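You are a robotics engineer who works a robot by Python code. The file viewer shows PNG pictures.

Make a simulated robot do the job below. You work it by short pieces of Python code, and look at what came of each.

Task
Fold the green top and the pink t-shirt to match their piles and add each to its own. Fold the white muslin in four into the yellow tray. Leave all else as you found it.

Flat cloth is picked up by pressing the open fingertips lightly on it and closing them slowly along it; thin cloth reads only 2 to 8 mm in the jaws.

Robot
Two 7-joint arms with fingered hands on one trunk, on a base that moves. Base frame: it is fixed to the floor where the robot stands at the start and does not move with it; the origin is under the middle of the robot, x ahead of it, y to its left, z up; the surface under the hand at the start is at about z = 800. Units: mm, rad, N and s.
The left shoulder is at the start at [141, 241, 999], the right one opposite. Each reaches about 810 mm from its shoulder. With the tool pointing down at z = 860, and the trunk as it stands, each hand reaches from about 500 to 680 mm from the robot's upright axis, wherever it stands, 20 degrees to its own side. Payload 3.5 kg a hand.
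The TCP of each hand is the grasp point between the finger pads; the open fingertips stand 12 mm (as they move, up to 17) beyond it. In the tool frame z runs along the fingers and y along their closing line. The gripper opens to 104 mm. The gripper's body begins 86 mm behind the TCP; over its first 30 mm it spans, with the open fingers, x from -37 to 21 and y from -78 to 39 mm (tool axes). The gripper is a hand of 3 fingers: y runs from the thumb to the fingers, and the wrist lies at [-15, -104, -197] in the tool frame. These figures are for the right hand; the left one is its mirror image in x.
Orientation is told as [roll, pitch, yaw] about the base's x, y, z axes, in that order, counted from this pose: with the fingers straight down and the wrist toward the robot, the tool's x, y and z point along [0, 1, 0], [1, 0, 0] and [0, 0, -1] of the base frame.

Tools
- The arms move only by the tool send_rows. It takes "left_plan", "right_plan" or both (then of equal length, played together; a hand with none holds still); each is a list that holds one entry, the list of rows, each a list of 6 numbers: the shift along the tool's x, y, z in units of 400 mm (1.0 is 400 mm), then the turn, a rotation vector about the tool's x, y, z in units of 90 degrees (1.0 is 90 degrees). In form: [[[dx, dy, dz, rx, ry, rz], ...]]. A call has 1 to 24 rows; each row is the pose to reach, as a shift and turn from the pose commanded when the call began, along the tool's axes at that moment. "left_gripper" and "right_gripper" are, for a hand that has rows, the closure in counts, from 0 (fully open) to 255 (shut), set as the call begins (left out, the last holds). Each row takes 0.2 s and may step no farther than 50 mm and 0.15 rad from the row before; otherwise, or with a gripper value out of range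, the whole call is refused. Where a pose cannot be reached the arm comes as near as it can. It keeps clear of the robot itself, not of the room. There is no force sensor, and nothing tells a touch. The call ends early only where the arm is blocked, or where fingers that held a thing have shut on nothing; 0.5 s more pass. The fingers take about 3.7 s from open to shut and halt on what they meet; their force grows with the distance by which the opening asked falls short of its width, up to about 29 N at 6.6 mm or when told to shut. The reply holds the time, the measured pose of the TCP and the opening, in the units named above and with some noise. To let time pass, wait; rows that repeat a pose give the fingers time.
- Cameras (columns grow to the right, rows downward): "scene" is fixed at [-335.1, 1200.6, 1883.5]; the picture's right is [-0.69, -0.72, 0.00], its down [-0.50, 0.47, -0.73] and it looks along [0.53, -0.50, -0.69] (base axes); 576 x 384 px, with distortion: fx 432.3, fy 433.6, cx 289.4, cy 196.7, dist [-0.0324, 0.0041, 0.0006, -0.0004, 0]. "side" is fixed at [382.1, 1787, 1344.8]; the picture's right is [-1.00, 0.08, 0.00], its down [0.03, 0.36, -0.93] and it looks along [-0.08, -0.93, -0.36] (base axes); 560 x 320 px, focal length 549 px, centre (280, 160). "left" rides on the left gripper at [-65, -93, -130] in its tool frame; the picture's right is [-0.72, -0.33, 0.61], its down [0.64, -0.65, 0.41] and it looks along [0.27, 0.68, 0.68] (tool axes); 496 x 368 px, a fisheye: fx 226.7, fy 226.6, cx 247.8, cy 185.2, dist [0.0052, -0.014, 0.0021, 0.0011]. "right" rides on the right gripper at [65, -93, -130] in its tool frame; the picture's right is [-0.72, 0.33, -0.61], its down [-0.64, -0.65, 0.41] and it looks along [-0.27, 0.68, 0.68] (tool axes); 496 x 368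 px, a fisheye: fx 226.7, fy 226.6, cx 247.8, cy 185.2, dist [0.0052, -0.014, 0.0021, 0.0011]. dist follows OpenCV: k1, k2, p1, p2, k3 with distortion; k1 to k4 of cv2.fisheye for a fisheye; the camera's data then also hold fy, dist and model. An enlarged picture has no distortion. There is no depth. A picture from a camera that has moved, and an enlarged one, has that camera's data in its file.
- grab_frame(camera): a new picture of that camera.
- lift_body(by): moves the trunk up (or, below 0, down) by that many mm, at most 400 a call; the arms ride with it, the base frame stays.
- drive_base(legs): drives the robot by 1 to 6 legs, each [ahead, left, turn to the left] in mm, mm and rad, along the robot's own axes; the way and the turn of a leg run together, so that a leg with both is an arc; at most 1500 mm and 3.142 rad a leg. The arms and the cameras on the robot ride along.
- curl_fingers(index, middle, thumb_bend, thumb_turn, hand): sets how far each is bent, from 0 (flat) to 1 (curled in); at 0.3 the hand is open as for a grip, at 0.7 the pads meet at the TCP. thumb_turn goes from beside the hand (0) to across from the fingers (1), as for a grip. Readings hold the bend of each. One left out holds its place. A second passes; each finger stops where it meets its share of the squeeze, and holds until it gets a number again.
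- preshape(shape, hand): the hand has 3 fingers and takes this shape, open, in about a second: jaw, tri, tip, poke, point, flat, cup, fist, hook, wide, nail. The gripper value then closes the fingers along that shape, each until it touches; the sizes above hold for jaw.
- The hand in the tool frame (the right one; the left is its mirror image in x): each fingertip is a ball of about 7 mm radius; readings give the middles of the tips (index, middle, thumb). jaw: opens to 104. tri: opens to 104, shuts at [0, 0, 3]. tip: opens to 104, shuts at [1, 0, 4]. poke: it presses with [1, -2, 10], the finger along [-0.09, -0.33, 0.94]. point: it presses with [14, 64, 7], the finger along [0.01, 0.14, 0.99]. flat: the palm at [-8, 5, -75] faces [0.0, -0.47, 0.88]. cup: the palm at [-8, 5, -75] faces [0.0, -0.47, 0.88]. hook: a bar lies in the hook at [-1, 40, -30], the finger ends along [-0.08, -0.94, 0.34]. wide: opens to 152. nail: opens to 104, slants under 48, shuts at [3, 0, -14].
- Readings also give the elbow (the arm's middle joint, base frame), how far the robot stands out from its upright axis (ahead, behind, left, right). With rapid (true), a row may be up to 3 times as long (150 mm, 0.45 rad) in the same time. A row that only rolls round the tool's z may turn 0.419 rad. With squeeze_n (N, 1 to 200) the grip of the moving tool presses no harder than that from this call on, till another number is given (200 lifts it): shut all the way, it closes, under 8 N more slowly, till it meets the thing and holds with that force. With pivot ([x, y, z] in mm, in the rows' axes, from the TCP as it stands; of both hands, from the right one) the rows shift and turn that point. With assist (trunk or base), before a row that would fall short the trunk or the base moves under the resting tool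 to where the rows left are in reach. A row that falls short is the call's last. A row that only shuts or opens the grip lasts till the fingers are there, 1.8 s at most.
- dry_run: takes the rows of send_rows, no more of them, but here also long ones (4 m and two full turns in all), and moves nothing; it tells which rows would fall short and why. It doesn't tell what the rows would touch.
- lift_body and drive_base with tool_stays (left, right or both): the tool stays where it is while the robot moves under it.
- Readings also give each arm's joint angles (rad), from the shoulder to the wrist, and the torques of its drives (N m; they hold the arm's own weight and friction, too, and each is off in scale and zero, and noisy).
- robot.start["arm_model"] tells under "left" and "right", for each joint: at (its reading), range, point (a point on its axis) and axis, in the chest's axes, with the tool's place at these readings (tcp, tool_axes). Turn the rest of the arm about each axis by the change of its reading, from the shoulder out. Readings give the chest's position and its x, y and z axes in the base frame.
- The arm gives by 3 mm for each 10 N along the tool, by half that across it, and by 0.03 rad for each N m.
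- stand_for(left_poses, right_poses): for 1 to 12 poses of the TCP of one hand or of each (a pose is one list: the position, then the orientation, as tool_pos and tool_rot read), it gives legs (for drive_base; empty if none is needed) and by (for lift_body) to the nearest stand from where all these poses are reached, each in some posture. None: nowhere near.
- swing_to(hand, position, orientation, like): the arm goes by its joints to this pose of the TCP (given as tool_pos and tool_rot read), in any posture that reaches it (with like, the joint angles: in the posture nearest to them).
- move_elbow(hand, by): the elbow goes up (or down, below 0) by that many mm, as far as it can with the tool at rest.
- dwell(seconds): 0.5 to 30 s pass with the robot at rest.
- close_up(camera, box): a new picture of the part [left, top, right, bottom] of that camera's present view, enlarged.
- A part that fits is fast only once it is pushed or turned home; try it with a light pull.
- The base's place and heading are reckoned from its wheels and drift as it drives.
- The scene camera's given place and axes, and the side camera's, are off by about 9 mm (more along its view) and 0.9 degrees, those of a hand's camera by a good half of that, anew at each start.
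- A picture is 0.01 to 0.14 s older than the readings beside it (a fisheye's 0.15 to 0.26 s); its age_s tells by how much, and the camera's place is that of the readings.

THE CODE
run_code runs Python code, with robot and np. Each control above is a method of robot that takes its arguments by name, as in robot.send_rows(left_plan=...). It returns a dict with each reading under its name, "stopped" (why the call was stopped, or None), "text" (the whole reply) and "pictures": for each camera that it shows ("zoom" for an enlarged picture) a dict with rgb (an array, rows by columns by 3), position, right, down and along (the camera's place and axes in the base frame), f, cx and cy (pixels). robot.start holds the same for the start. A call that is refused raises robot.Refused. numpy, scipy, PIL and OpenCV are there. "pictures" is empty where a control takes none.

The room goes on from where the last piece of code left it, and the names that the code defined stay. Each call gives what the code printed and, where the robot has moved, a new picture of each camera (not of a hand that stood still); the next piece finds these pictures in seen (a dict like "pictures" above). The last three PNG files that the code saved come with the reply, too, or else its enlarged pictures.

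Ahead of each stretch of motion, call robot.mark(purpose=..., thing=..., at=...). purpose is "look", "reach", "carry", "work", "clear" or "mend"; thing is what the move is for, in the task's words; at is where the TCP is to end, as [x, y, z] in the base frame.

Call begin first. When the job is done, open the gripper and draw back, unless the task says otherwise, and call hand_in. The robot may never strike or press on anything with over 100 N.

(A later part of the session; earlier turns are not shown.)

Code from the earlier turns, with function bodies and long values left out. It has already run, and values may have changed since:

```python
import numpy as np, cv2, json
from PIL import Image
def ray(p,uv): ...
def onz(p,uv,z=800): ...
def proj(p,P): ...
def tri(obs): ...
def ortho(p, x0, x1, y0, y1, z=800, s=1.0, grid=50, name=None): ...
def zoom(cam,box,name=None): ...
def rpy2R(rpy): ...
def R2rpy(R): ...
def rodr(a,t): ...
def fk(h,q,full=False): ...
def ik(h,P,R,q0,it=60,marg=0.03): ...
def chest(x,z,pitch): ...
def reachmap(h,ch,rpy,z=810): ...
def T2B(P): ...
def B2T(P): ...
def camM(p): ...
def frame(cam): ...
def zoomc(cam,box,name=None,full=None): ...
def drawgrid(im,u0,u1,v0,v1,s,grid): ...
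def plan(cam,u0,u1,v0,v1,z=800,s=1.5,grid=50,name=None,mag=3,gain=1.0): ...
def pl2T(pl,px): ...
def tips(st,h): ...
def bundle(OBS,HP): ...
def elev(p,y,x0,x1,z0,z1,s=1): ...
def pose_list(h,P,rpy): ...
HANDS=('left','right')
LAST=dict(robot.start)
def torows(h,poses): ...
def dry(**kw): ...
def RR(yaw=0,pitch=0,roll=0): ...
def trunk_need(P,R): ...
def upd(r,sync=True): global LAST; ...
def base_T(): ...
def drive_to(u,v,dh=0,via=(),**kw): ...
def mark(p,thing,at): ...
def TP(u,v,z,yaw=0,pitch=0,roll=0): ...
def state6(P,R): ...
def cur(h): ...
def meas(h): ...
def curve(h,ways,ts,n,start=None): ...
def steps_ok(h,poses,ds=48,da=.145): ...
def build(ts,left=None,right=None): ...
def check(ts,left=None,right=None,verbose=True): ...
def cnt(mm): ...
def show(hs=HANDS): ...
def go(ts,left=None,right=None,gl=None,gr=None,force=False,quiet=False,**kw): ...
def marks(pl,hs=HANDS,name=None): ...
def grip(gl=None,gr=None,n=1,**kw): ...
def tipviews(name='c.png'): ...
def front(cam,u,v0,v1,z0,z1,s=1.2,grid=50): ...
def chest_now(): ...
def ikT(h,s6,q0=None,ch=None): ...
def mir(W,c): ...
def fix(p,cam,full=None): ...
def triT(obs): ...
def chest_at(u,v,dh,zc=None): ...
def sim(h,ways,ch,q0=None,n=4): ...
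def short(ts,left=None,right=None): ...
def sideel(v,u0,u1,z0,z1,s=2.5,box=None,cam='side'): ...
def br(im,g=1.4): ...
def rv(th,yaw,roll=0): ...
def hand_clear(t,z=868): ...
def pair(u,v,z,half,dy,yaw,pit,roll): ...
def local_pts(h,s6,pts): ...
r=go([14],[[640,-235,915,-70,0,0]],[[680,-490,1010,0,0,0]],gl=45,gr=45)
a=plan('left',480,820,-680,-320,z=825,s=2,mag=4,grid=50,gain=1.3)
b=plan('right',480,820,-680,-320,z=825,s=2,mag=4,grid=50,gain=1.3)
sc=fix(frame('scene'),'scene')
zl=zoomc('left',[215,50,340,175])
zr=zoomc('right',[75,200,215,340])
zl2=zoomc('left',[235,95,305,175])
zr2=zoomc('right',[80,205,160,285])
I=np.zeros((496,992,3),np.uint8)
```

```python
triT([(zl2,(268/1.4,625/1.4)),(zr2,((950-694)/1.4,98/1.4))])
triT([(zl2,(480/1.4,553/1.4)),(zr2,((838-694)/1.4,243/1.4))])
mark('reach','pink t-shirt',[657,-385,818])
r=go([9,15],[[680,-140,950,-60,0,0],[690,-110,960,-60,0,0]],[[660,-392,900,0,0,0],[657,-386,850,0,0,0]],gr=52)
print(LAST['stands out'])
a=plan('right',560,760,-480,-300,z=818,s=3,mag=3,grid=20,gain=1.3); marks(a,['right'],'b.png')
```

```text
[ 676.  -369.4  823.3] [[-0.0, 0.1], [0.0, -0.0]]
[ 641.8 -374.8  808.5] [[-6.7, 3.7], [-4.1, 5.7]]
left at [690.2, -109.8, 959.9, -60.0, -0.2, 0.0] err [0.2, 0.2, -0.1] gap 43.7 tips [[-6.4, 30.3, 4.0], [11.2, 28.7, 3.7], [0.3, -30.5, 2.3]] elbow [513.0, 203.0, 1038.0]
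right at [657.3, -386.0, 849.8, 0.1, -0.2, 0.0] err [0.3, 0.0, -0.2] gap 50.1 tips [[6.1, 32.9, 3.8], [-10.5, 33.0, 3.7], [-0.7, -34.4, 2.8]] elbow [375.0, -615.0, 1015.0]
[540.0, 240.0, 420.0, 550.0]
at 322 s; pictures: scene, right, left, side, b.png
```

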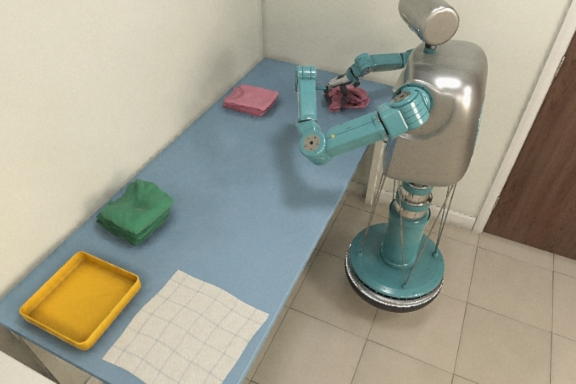

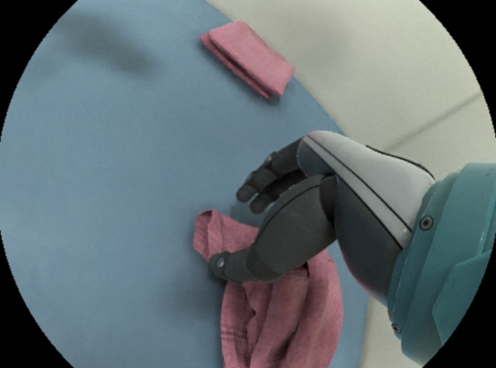

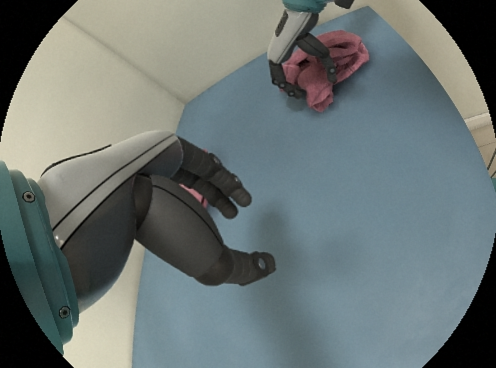

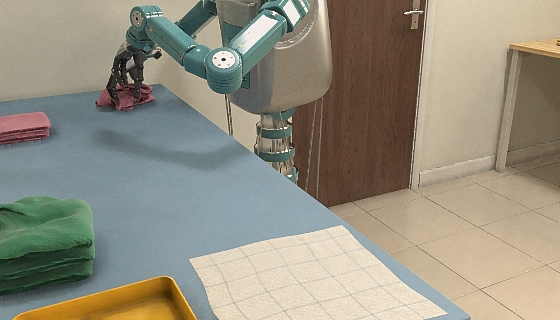

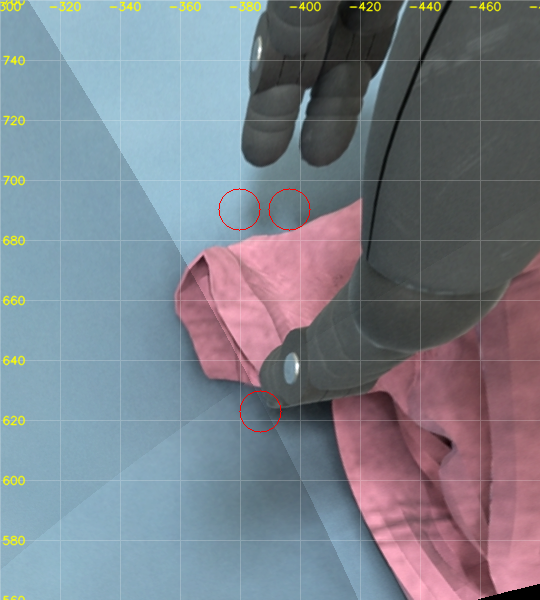

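```python
r=go([5],None,[[657,-386,815]],quiet=True)
r=grip(gr=0)
mark('work','pink t-shirt',[720,-200,1300])
r=go([5,12,22],[[690,-90,965],[650,30,990,-55,-10,0],[610,110,1010,-50,-35,0]],[[660,-380,880],[690,-310,1080,10,-15,0],[730,-220,1300,20,-35,0]])
print(LAST['stands out'])
zoom('scene',[190,0,400,150],'a.png'); zoom('side',[40,0,240,150],'b.png')
```

```text
t 326.4 stopped None
right at [656.9, -385.8, 815.8, 0.1, -0.2, 0.0] err [-0.1, 0.2, 0.8] gap 0.0 tips [[7.5, -0.3, 2.9], [-8.6, 3.0, 3.3], [-0.6, -11.4, 3.9]] elbow [366.0, -611.0, 1004.0]
left at [609.9, 109.9, 1009.8, -50.3, -35.0, 0.3] err [-0.1, -0.1, -0.2] gap 43.7 tips [[-6.4, 30.3, 4.0], [11.2, 28.7, 3.7], [0.3, -30.5, 2.3]] elbow [237.0, 366.0, 1052.0]
right at [729.8, -219.7, 1300.2, 19.9, -34.9, 0.2] err [-0.2, 0.3, 0.2] gap 0.0 tips [[6.0, -1.0, 3.3], [-8.4, 3.7, 4.3], [-1.1, -9.2, 4.0]] elbow [562.0, -486.0, 1192.0]
[550.0, 240.0, 590.0, 420.0]
at 332 s; pictures: scene, right, left, side, a.png, b.png
```

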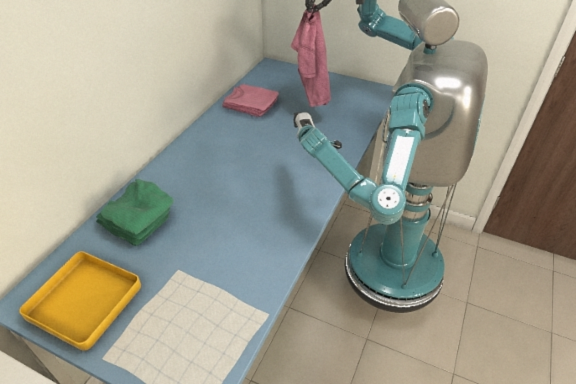

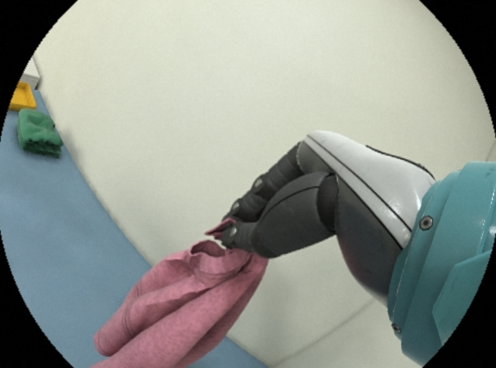

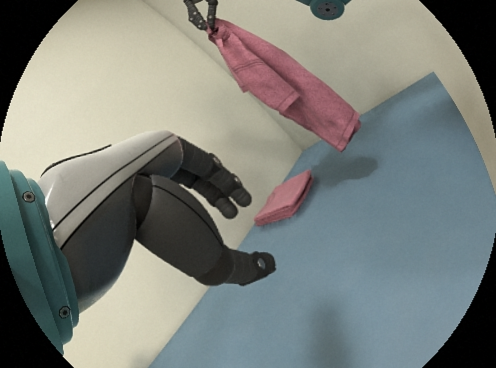

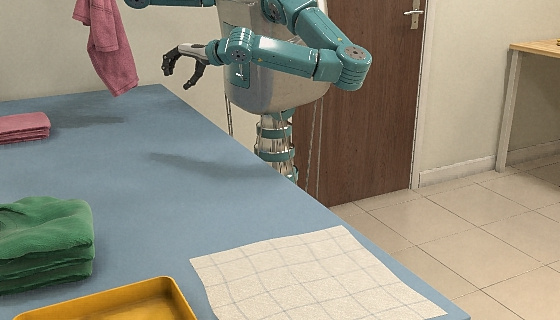

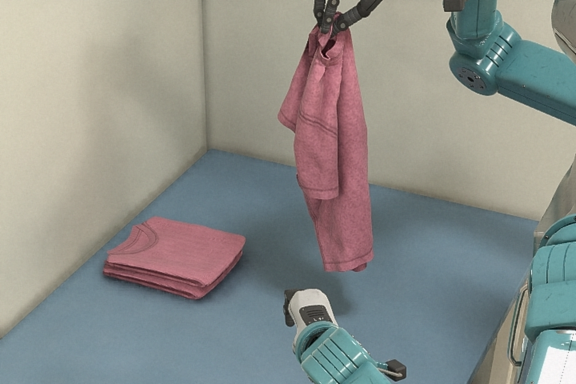

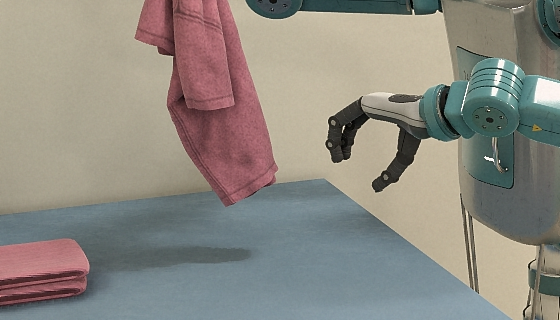

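```python
zl=zoomc('left',[190,0,370,170]); zl2=zoomc('left',[195,10,305,120]); zr=zoomc('right',[80,200,290,368]); zr2=zoomc('right',[160,205,280,325])
def tile(ims,h=None):
    h=max(i.shape[0] for i in ims); return np.hstack([np.pad(i,((0,h-i.shape[0]),(0,0),(0,0))) for i in ims])
Image.fromarray(br(tile([zl['rgb'],zl2['rgb']]),1.3)).save('a.png')
Image.fromarray(br(tile([zr['rgb'],zr2['rgb']]),1.2)).save('b.png')
zs=zoomc('scene',[275,0,355,64]); zs2=zoomc('scene',[275,45,355,112]); zd=zoomc('side',[60,0,160,100])
Image.fromarray(br(tile([zs['rgb'],zs2['rgb'],zd['rgb']]),1.2)).save('c.png')
```

```text
at 334 s; pictures: a.png, b.png, c.png
```

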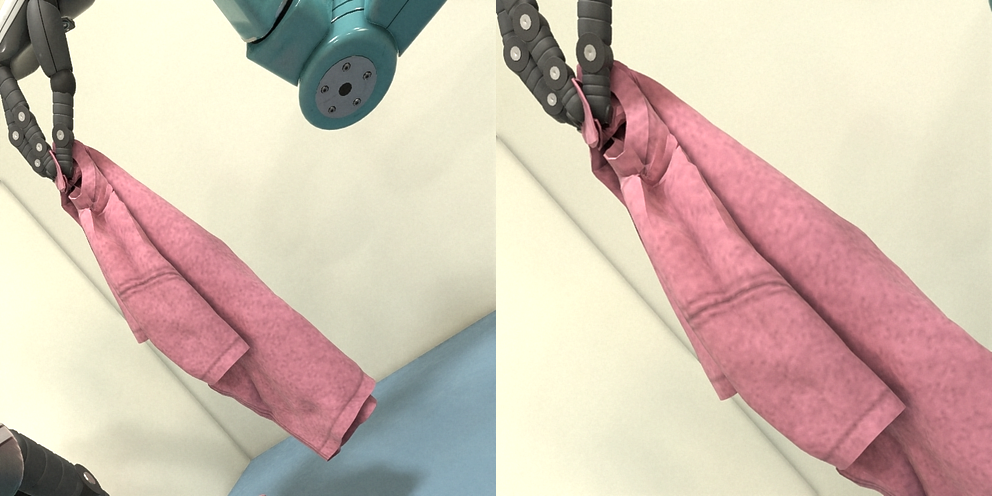

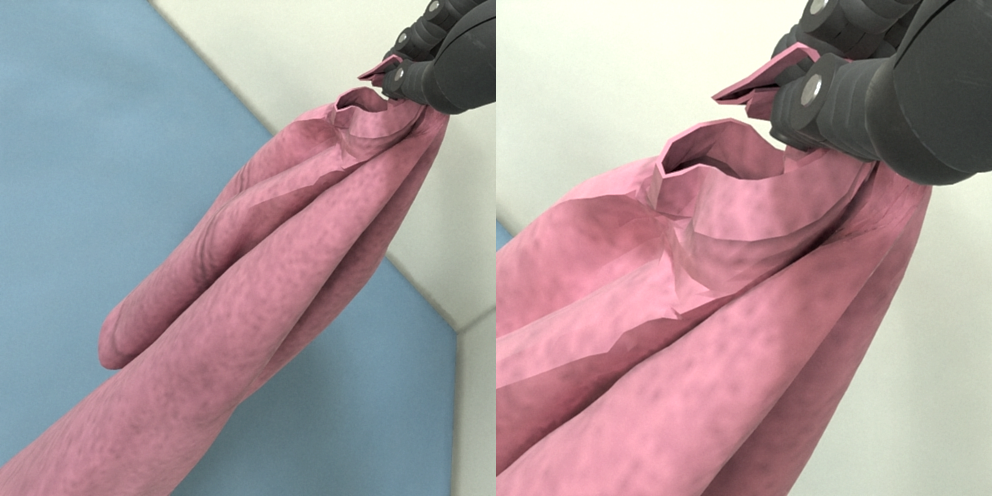

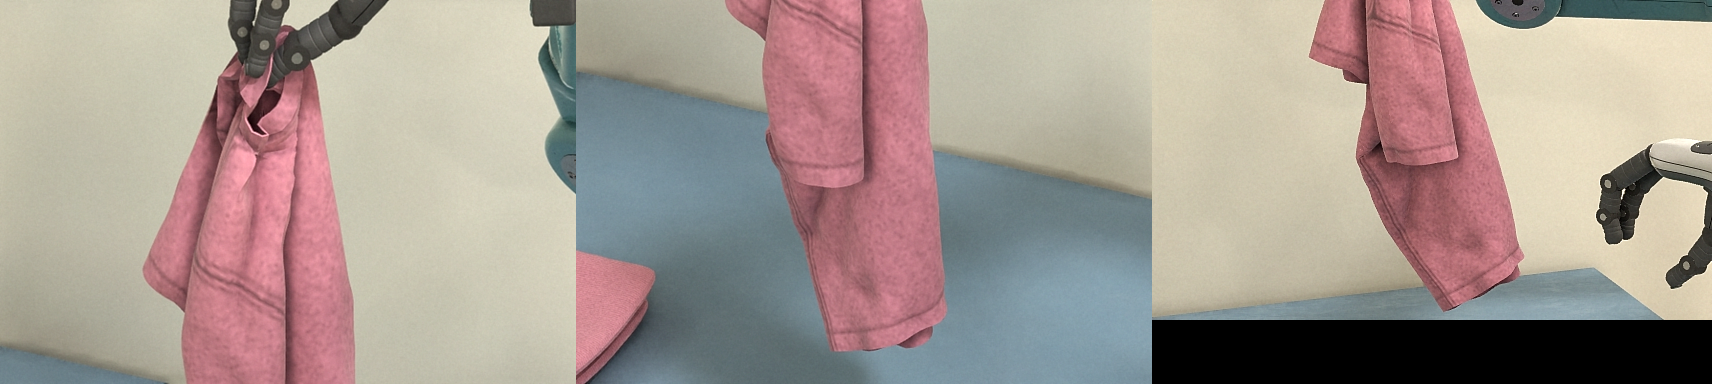

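```python
def tipcheck(name='a.png',cams=('scene','side'),hs=HANDS):
    ims=[];Z={}
    for cam in cams:
        full=frame(cam); pf=fix(full,cam); H_,W_=full['rgb'].shape[:2]
        for h in hs:
            T=tips(LAST,h); m=proj(pf,T).mean(0)
            if not(0<m[0]<W_ and 0<m[1]<H_): continue
            l=np.clip(m[0]-32,0,W_-64); t=np.clip(m[1]-28,0,H_-56)
            z=zoomc(cam,[l,t,l+64,t+56],full=full); Z[cam,h]=z; im=z['rgb'].copy(); q=proj(z,T)
            for a in q: cv2.circle(im,(int(round(a[0])),int(round(a[1]))),3,(0,255,0),1)
            print(cam,h,'x0',sum(i.shape[1] for i in ims),np.round(q,1).tolist(),'mm/px',round(np.linalg.norm(T[0]-z['position'])/z['f'],2)); ims.append(im)
    Image.fromarray(tile(ims)).save(name); return Z
Z=tipcheck()
a=plan('left',880,1200,-760,-120,z=801,s=1.5,mag=4,grid=50,gain=1.2,name='b.png')
```

```text
scene left x0 0 [[296.5, 152.5], [263.9, 160.0], [309.4, 265.9]] mm/px 0.52
scene right x0 576 [[292.7, 73.0], [286.0, 58.9], [304.9, 78.6]] mm/px 0.58
side left x0 1152 [[257.5, 131.2], [238.8, 140.4], [346.8, 214.1]] mm/px 0.49
at 334 s; pictures: a.png, b.png
```

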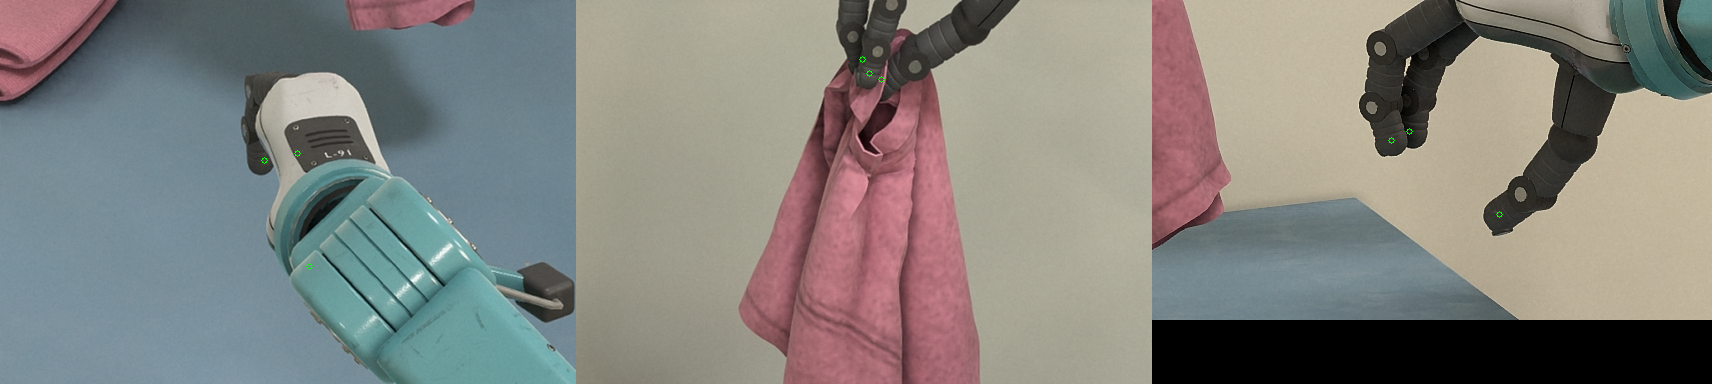

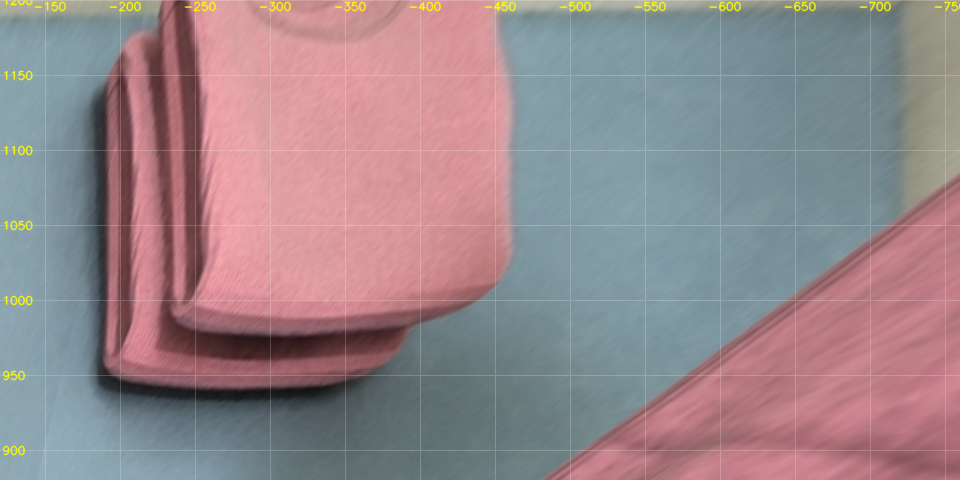

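```python
print('A hem near');triT([(zl2,(409,408)),(zs2,(287,178)),(zd,(306,158))])
print('A hem far');triT([(zl2,(344,470)),(zs2,(224,184)),(zd,(235,163))])
print('A seam near');triT([(zl2,(294,283)),(zs,(285,315)),(zd,(286,40))])
print('A seam far');triT([(zl2,(194,315)),(zs,(195,265)),(zd,(220,15))])
print('B corner');triT([(zl2,(226,399)),(zs,(143,272)),(zd,(157,58))])
print('collar tip');triT([(zl2,(108,155)),(zs,(245,130)),(zr2,(160,170))])
print('hem far');triT([(zl,(330,460)),(zs2,(257,350)),(zd,(292,311))])
print('hem near');triT([(zl,(374,380)),(zs2,(370,305)),(zd,(372,258))])
```

```text
A hem near
[ 696.6 -214.9 1045.1] [[0.8, 2.5], [0.2, 0.7], [-0.1, -1.8]]
A hem far
[ 753.8 -211.7 1040.8] [[8.0, 3.0], [-14.0, -14.9], [10.8, 3.5]]
A seam near
[ 701.9 -215.  1147.1] [[-5.3, -2.3], [1.4, -6.4], [1.8, 7.3]]
A seam far
[ 758.4 -198.3 1177.5] [[-1.7, 6.7], [1.4, -8.9], [4.1, 3.6]]
B corner
[ 815.  -240.1 1140.3] [[-0.4, 1.2], [-0.2, -2.4], [1.3, 1.3]]
collar tip
[ 725.6 -201.2 1260.6] [[10.1, 6.5], [5.6, 2.5], [11.1, -34.3]]
hem far
[ 722.4 -236.8  890.1] [[0.1, 1.2], [-0.2, -2.0], [0.9, 0.2]]
hem near
[ 639.  -248.2  938.1] [[2.0, 2.2], [1.0, 5.0], [-2.9, -5.6]]
at 334 s; pictures: none, as the robot has not moved
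```

```python
mark('reach','pink t-shirt',[700,10,1170])
r=drive_to(170,55,0); show()
L=[[660,270,1100,-25,-20,-40],[690,190,1165,0,-10,-78]]; R_=[[700,-20,1300,55,-35,0],[700,-20,1300,88,-35,0]]
if check([8,16],L,R_): r=go([8,16],L,R_,gl=40)
print(LAST['stands out'])
zoom('scene',[200,0,380,150],'a.png'); zoom('side',[40,0,240,150],'b.png')
```

```text
base [170.9  52.5  -0.7] stopped None
left at [582.8, 300.0, 1009.6, -51.4, -35.0, 0.2] err [0.0, 0.0, 0.0] gap 43.7 tips [[-6.4, 30.3, 4.0], [11.2, 28.7, 3.7], [0.3, -30.5, 2.3]] elbow [216.0, 563.0, 1052.0]
right at [695.9, -32.2, 1300.2, 18.7, -34.9, 0.2] err [0.0, 0.0, 0.0] gap 0.0 tips [[6.0, -1.0, 3.3], [-8.4, 3.7, 4.3], [-1.1, -9.2, 4.0]] elbow [523.0, -295.0, 1192.0]
rows 16 OK
left at [690.2, 189.4, 1164.7, -0.1, -10.0, -78.0] err [0.2, -0.6, -0.3] gap 40.0 tips [[-6.5, 27.2, 4.1], [10.7, 26.8, 4.3], [0.3, -28.3, 2.9]] elbow [375.0, 541.0, 1069.0]
right at [699.8, -19.8, 1300.7, 87.9, -35.1, 0.0] err [-0.2, 0.2, 0.7] gap 0.0 tips [[5.7, -3.4, 2.2], [-7.3, 2.7, 3.8], [-1.1, -9.2, 4.0]] elbow [533.0, -261.0, 1187.0]
[590.0, 240.0, 570.0, 380.0]
at 340 s; pictures: scene, right, left, side, a.png, b.png
```

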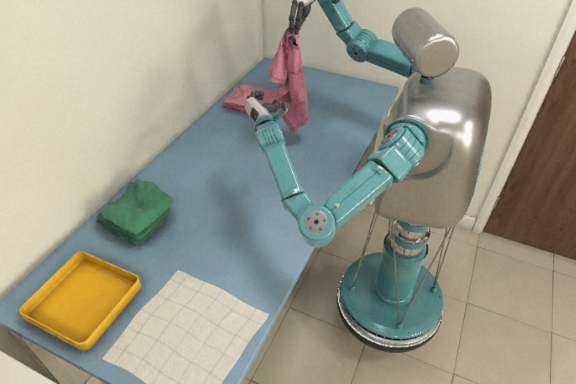

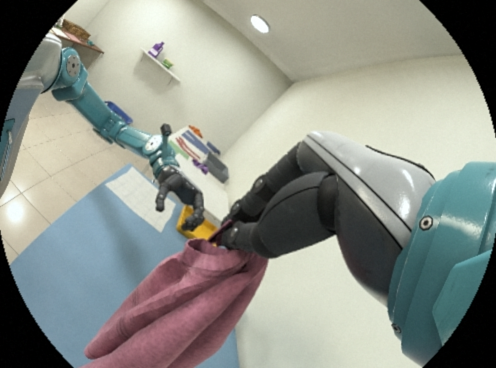

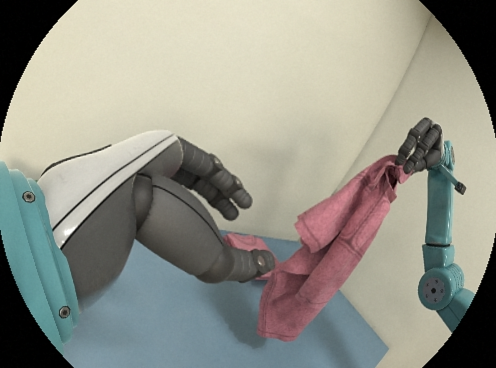

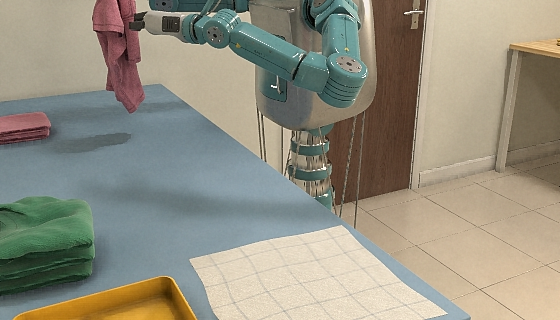

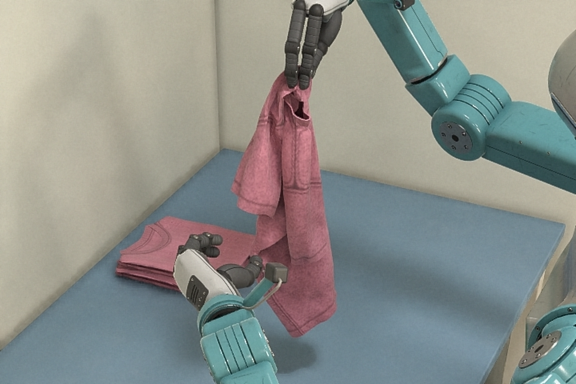

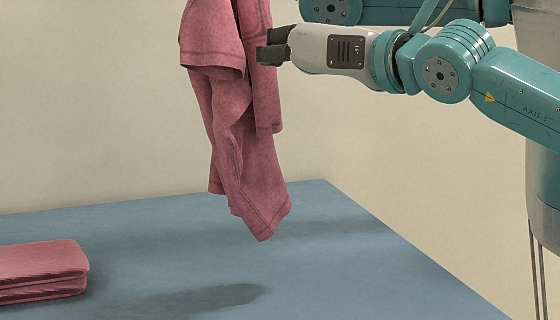

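```python
zl=zoomc('left',[285,145,425,285]); zs=zoomc('scene',[255,20,335,110]); zr=zoomc('right',[80,215,270,368])
Image.fromarray(cv2.resize(br(zl['rgb'],1.4),None,fx=1.6,fy=1.6,interpolation=cv2.INTER_CUBIC)).save('a.png')
Image.fromarray(cv2.resize(br(zs['rgb'],1.3),None,fx=2,fy=2,interpolation=cv2.INTER_CUBIC)).save('b.png')
Image.fromarray(br(zr['rgb'],1.4)).save('c.png')
```

```text
at 341 s; pictures: a.png, b.png, c.png
```

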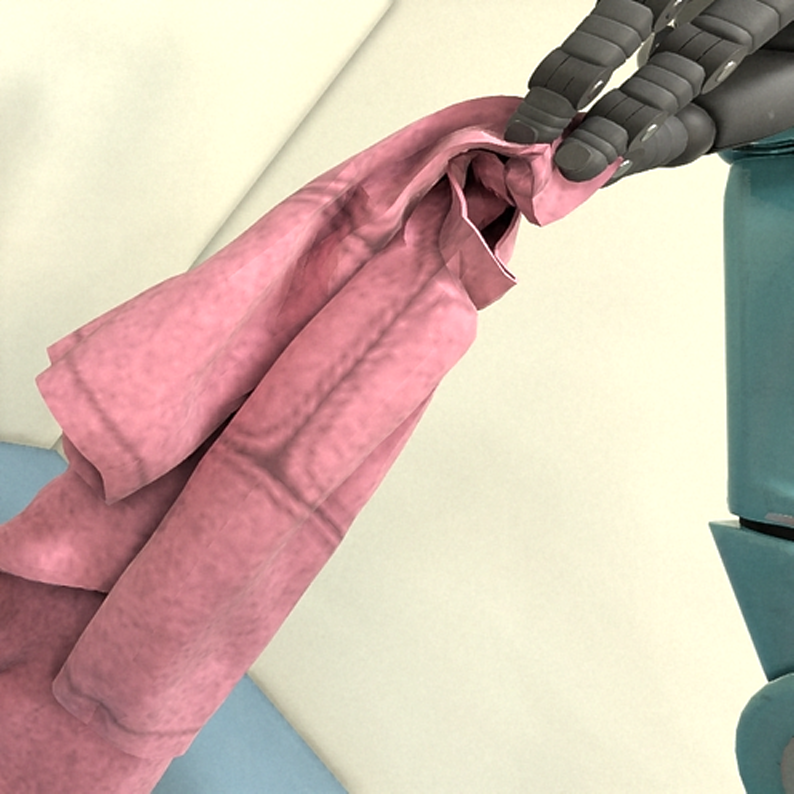

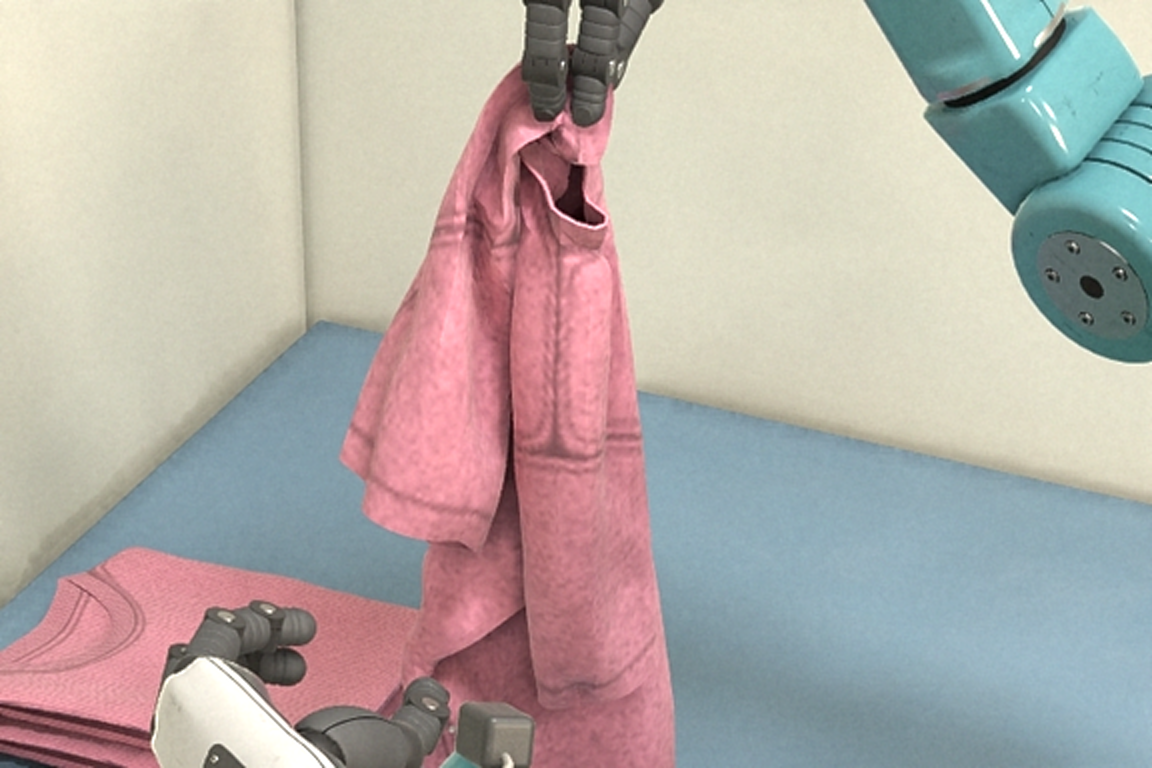

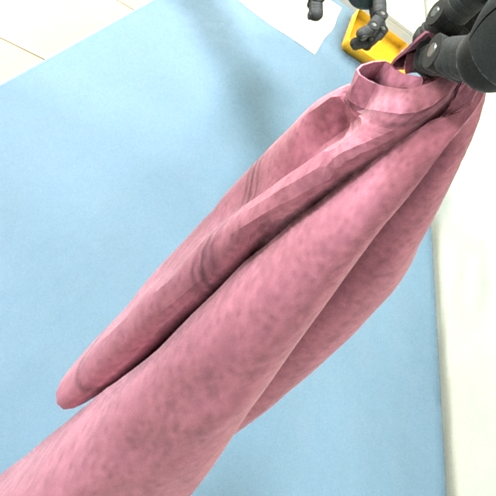

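```python
TA=triT([(zl,(280/1.6,463/1.6)),(zs,(557/2,453/2))])
triT([(zl,(515/1.6,283/1.6)),(zs,(606/2,226/2))])
triT([(zl,(435/1.6,268/1.6)),(zs,(560/2,252/2))])
triT([(zl,(85/1.6,720/1.6)),(zs,(555/2,705/2))])
print('B');triT([(zl,(108/1.6,503/1.6)),(zs,(478/2,552/2))]);triT([(zl,(37/1.6,380/1.6)),(zs,(364/2,508/2))]);triT([(zl,(345/1.6,205/1.6)),(zs,(470/2,225/2))])
```

```text
[ 687.3   18.9 1171.6] [[0.0, -0.0], [-0.3, 0.6]]
[ 681.2  -10.5 1255.2] [[0.4, 0.4], [-0.6, 0.5]]
[ 696.1    1.4 1246.6] [[1.7, 1.3], [-1.5, 0.4]]
[ 659.8   78.2 1095.7] [[0.2, -0.4], [-0.2, 0.8]]
B
[ 725.6   12.6 1115. ] [[0.1, -0.1], [-0.3, 0.6]]
[ 768.2   32.8 1134.7] [[0.6, 0.0], [-0.6, 0.8]]
[7.3370e+02 5.0000e-01 1.2496e+03] [[-1.2, -0.7], [0.6, 0.6]]
at 341 s; pictures: none, as the robot has not moved
```

```python
def epi(src,uv,dst,im,ds,col=(0,255,0),sc=1):
    d=ray(src,uv)[0]; o=src['position']
    for t in ds:
        # t is the v coordinate on the ray
        k=(t-B2T(o)[1])/B2T(d)[1]; P=o+k*d; q=proj(dst,P)[0]*sc
        cv2.circle(im,(int(q[0]),int(q[1])),2,col,-1); cv2.putText(im,str(t),(int(q[0])+3,int(q[1])-3),0,.35,col,1)
zd=zoomc('side',[95,0,185,70]); im1=br(zr['rgb'],1.3).copy(); im2=br(zd['rgb'],1.3).copy()
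for dst,im in((zr,im1),(zd,im2)):
    epi(zl,(280/1.6,463/1.6),dst,im,range(-20,61,20)); epi(zl,(85/1.6,720/1.6),dst,im,range(-20,101,20),(0,0,255)); epi(zl,(515/1.6,283/1.6),dst,im,range(-30,31,20),(255,255,0))
Image.fromarray(cv2.resize(tile([im1,im2]),None,fx=1.4,fy=1.4)).save('a.png')
```

```text
at 341 s; pictures: a.png
```

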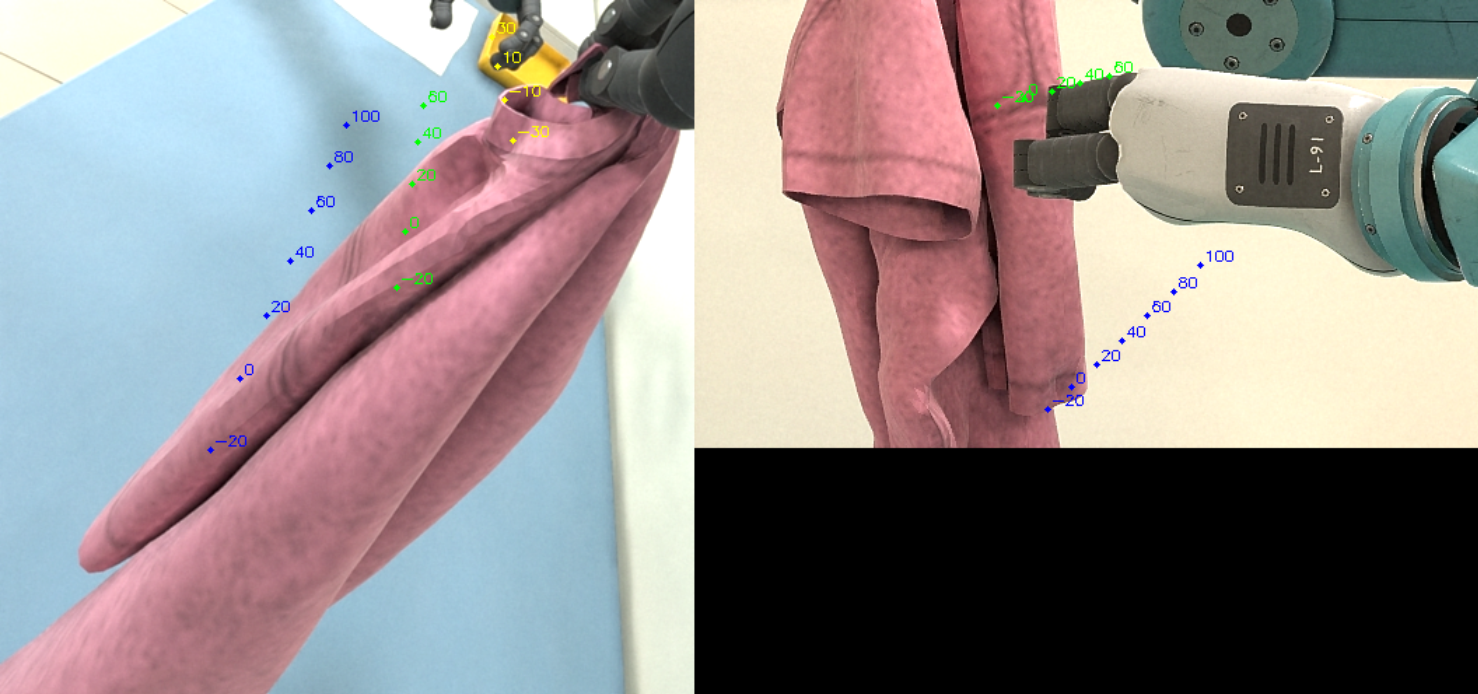

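```python
r=go([7],[[692,68,1172,0,-5,-80]],None,gl=44)
zl3=zoomc('left',[210,130,430,350]); zd=zoomc('side',[95,0,185,70])
Image.fromarray(cv2.resize(tile([br(zl3['rgb'],1.4),br(zd['rgb'],1.3)]),None,fx=1.4,fy=1.4,interpolation=cv2.INTER_CUBIC)).save('a.png')
```

```text
left at [691.7, 67.8, 1172.1, -0.1, -5.1, -80.1] err [-0.3, -0.2, 0.1] gap 43.2 tips [[-6.0, 29.6, 4.3], [10.9, 28.8, 4.6], [-0.2, -29.9, 3.0]] elbow [447.0, 459.0, 1036.0]
at 342 s; pictures: scene, left, side, a.png
```

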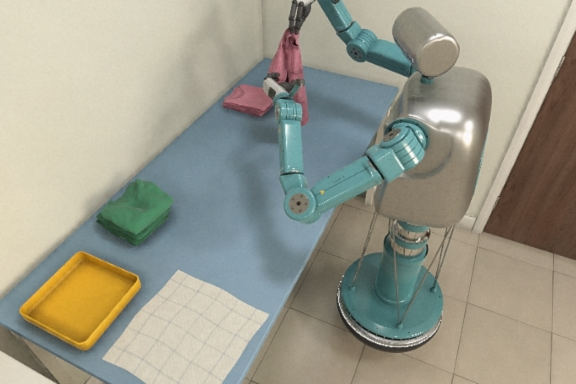

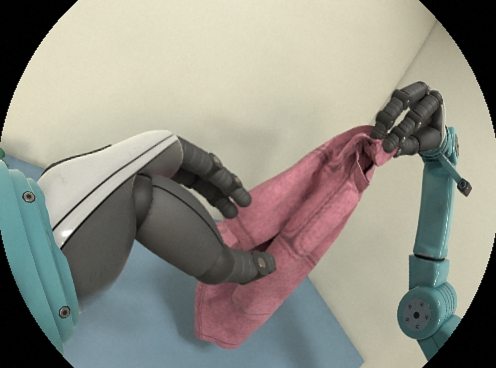

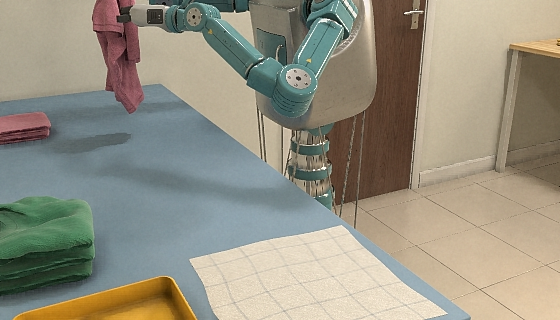

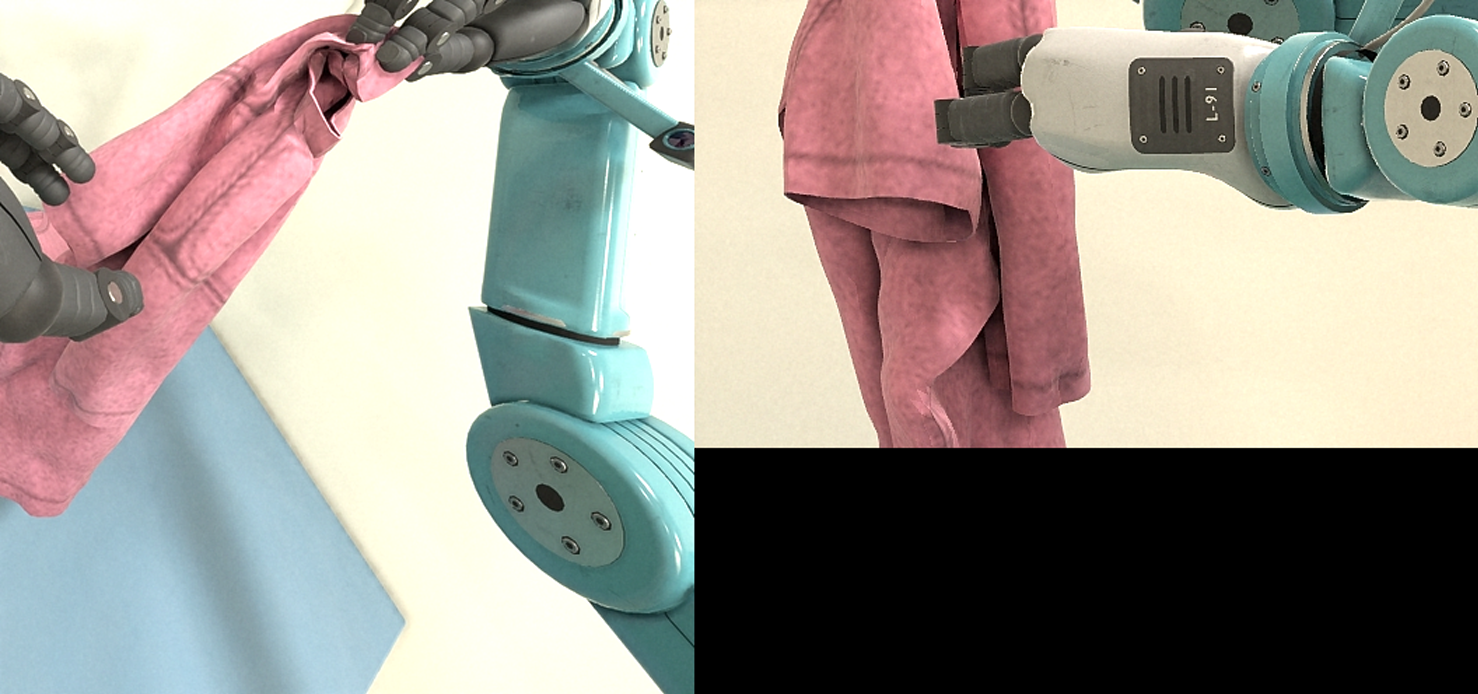

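```python
triT([(zl,(280/1.6,463/1.6)),(zl3,(178/1.4,268/1.4))])
triT([(zl,(280/1.6,463/1.6)),(zl3,(178/1.4,268/1.4)),(zd,((1030-694)/1.4,100/1.4)),(zs,(557/2,453/2))])
print('collar');triT([(zl,(515/1.6,283/1.6)),(zl3,(339/1.4,137/1.4)),(zr,(358,70))])
print('seam right edge');triT([(zl,(345/1.6,530/1.6)),(zl3,(222/1.4,302/1.4))])
zr=zoomc('right',[80,215,270,368]); im=br(zr['rgb'],1.3).copy()
epi(zl3,(178/1.4,268/1.4),zr,im,range(-30,31,10)); Image.fromarray(cv2.resize(im,None,fx=1.6,fy=1.6)).save('a.png')
```

```text
[ 687.     9.3 1167.2] [[3.4, 8.3], [-1.4, -6.7]]
[ 691.3    4.1 1165.4] [[-1.0, 5.7], [-1.9, -8.9], [3.1, 2.6], [2.8, -1.5]]
collar
[ 680.6   -8.8 1255.1] [[0.6, 0.5], [-0.4, 1.3], [1.9, -0.5]]
seam right edge
[ 673.8  -28.9 1157.7] [[1.2, 2.6], [-0.5, -2.1]]
at 342 s; pictures: a.png
```

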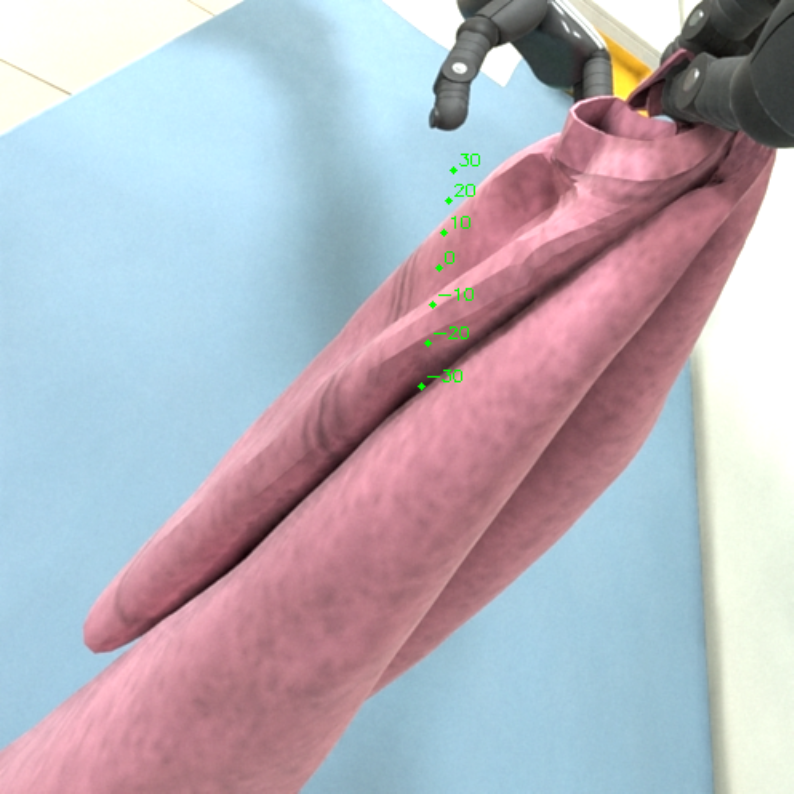

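```python
mark('reach','pink t-shirt',[690,-6,1176])
r=go([4,10],[[683,40,1176,10,0,-82],[689,-6,1176,10,0,-82]],None,gl=36)
z1=zoom('left',[190,130,370,310])['rgb']; z2=zoom('right',[120,200,260,340])['rgb']
r=grip(gl=0)
z3=zoom('left',[190,130,370,310])['rgb']; z4=zoom('right',[120,200,260,340])['rgb']
Image.fromarray(br(np.vstack([tile([z1,z2]),tile([z3,z4])]),1.3)).save('a.png')
```

```text
left at [689.0, -6.0, 1175.6, 9.7, -0.2, -82.0] err [0.0, 0.0, -0.4] gap 34.5 tips [[-5.7, 24.8, 3.9], [11.4, 25.7, 4.4], [0.1, -25.6, 3.0]] elbow [475.0, 368.0, 1004.0]
t 347.1 stopped None
left at [688.8, -6.0, 1175.7, 9.7, -0.3, -82.0] err [-0.2, -0.0, -0.3] gap 0.0 tips [[-7.5, 5.3, 4.9], [12.1, -1.1, 2.8], [-1.4, -7.0, 5.8]] elbow [475.0, 368.0, 1004.0]
at 347 s; pictures: scene, left, side, a.png
```

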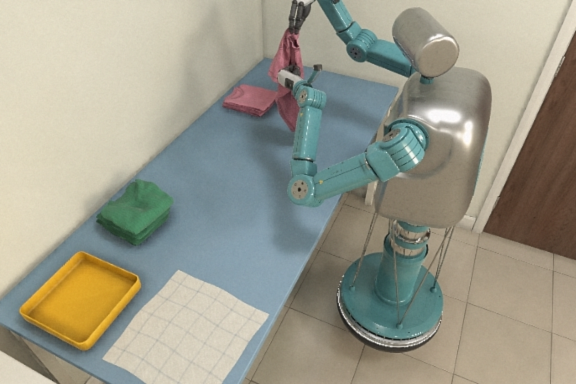

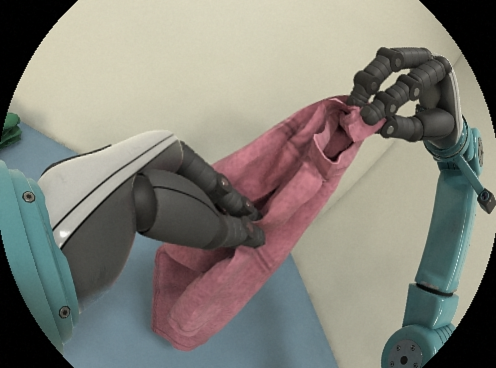

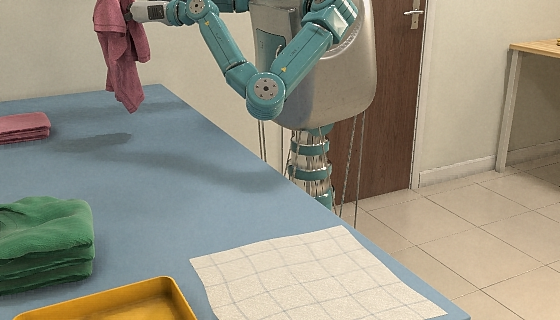

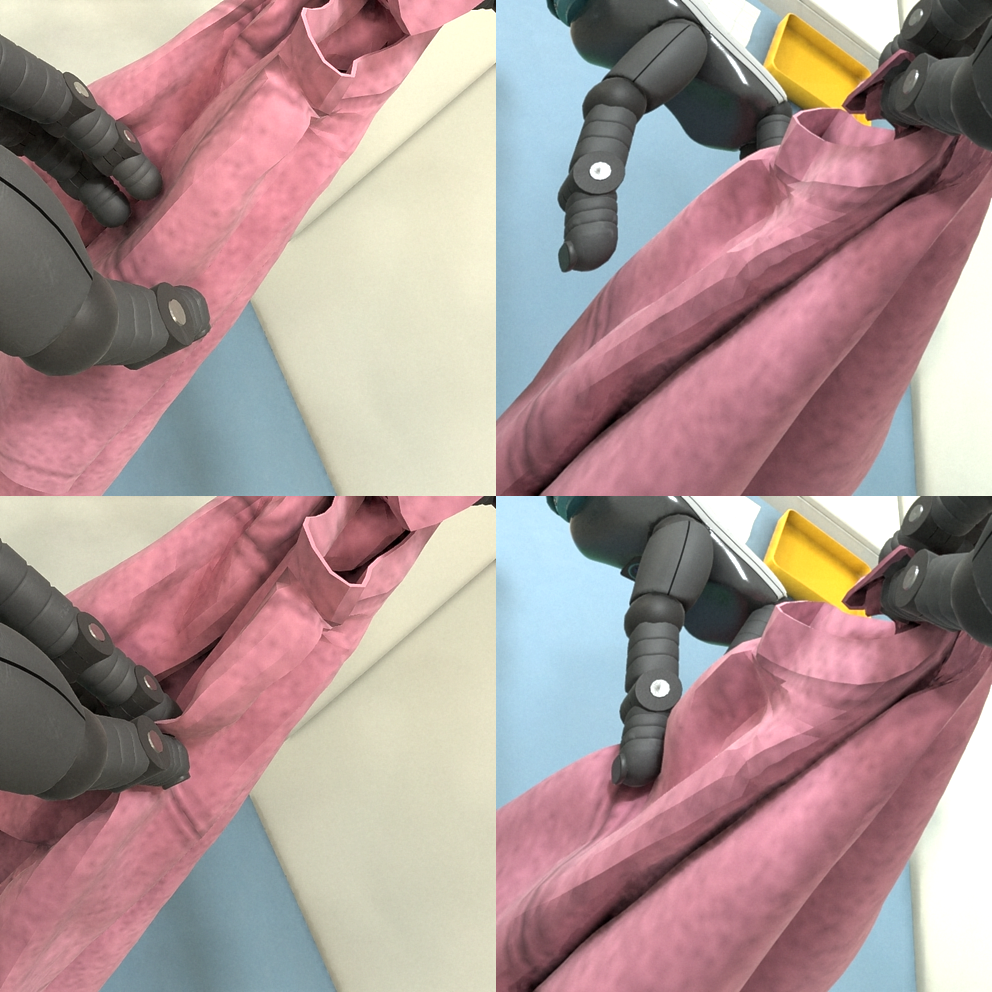

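```python
mark('work','pink t-shirt',[715,120,1340])
L=[[695,55,1215,8,-8,-60],[715,120,1335,0,-25,-15]]; R_=[[700,-20,1308],[700,-15,1330]]
if check([7,16],L,R_): r=go([7,16],L,R_)
zoom('scene',[200,0,380,150],'a.png'); zoom('side',[40,0,240,150],'b.png')
```

```text
rows 16 OK
left at [715.5, 119.5, 1335.0, 0.0, -25.1, -15.0] err [0.5, -0.5, -0.0] gap 0.0 tips [[-7.5, 5.7, 4.8], [12.1, -2.7, 2.7], [-1.1, -6.4, 5.1]] elbow [515.0, 393.0, 1274.0]
right at [699.4, -14.5, 1330.1, 87.9, -35.1, 0.0] err [-0.6, 0.5, 0.1] gap 0.0 tips [[5.7, -3.4, 2.2], [-7.3, 3.8, 3.7], [-1.1, -9.2, 4.0]] elbow [534.0, -251.0, 1215.0]
at 352 s; pictures: scene, right, left, side, a.png, b.png
```

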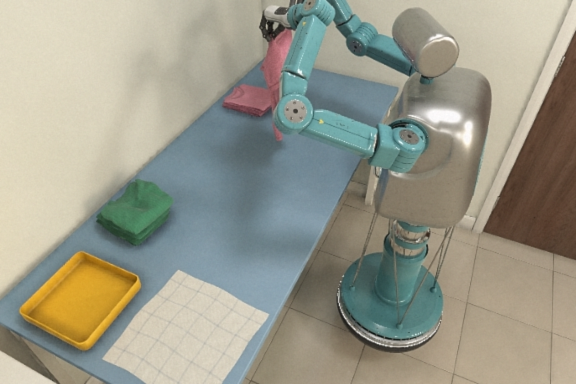

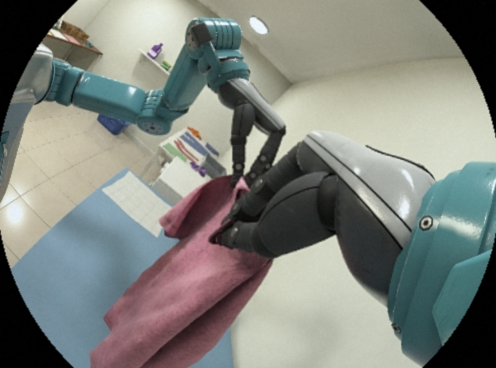

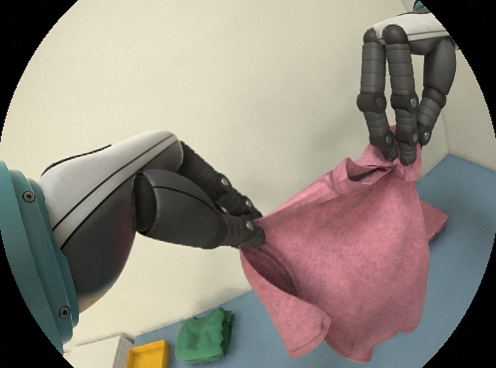

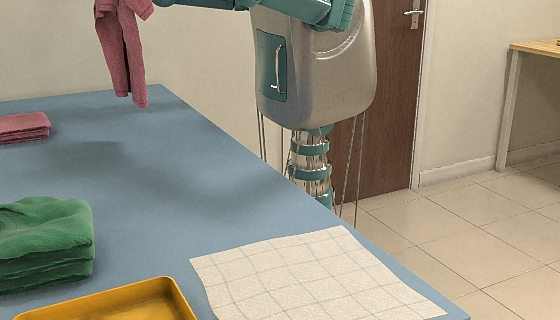

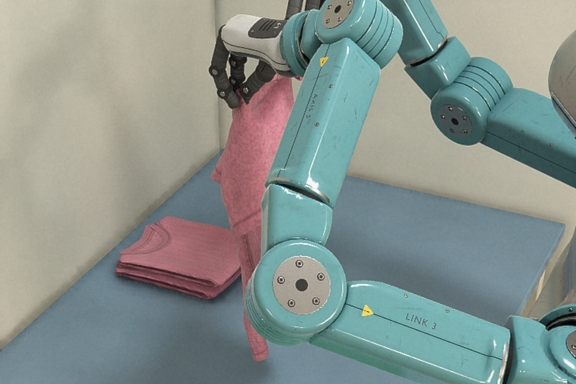

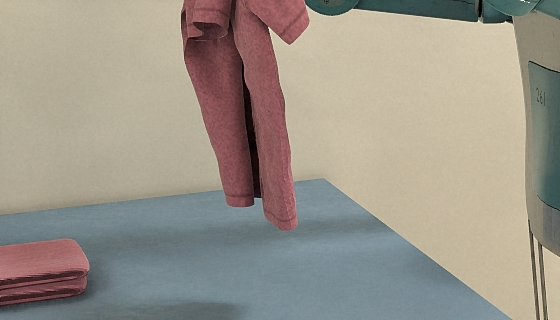

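```python
mark('reach','pink t-shirt',[715,40,1080])
r=go([8],None,[[700,-17,1336]],gr=50,quiet=True)
R_=[[700,-70,1365,80,-35,0],[690,-170,1270,40,-25,30],[700,-120,1090,0,-10,75]]
if check([5,12,22],None,R_): r=go([5,12,22],None,R_,gr=44)
zoom('scene',[200,0,380,150],'a.png'); zoom('side',[40,0,240,150],'b.png')
```

```text
rows 22 OK
right at [700.0, -119.9, 1089.9, 0.2, -10.0, 75.1] err [-0.0, 0.1, -0.1] gap 43.5 tips [[5.6, 29.4, 3.9], [-11.2, 28.3, 3.6], [-0.1, -28.9, 3.3]] elbow [356.0, -358.0, 963.0]
at 360 s; pictures: scene, right, side, a.png, b.png
```

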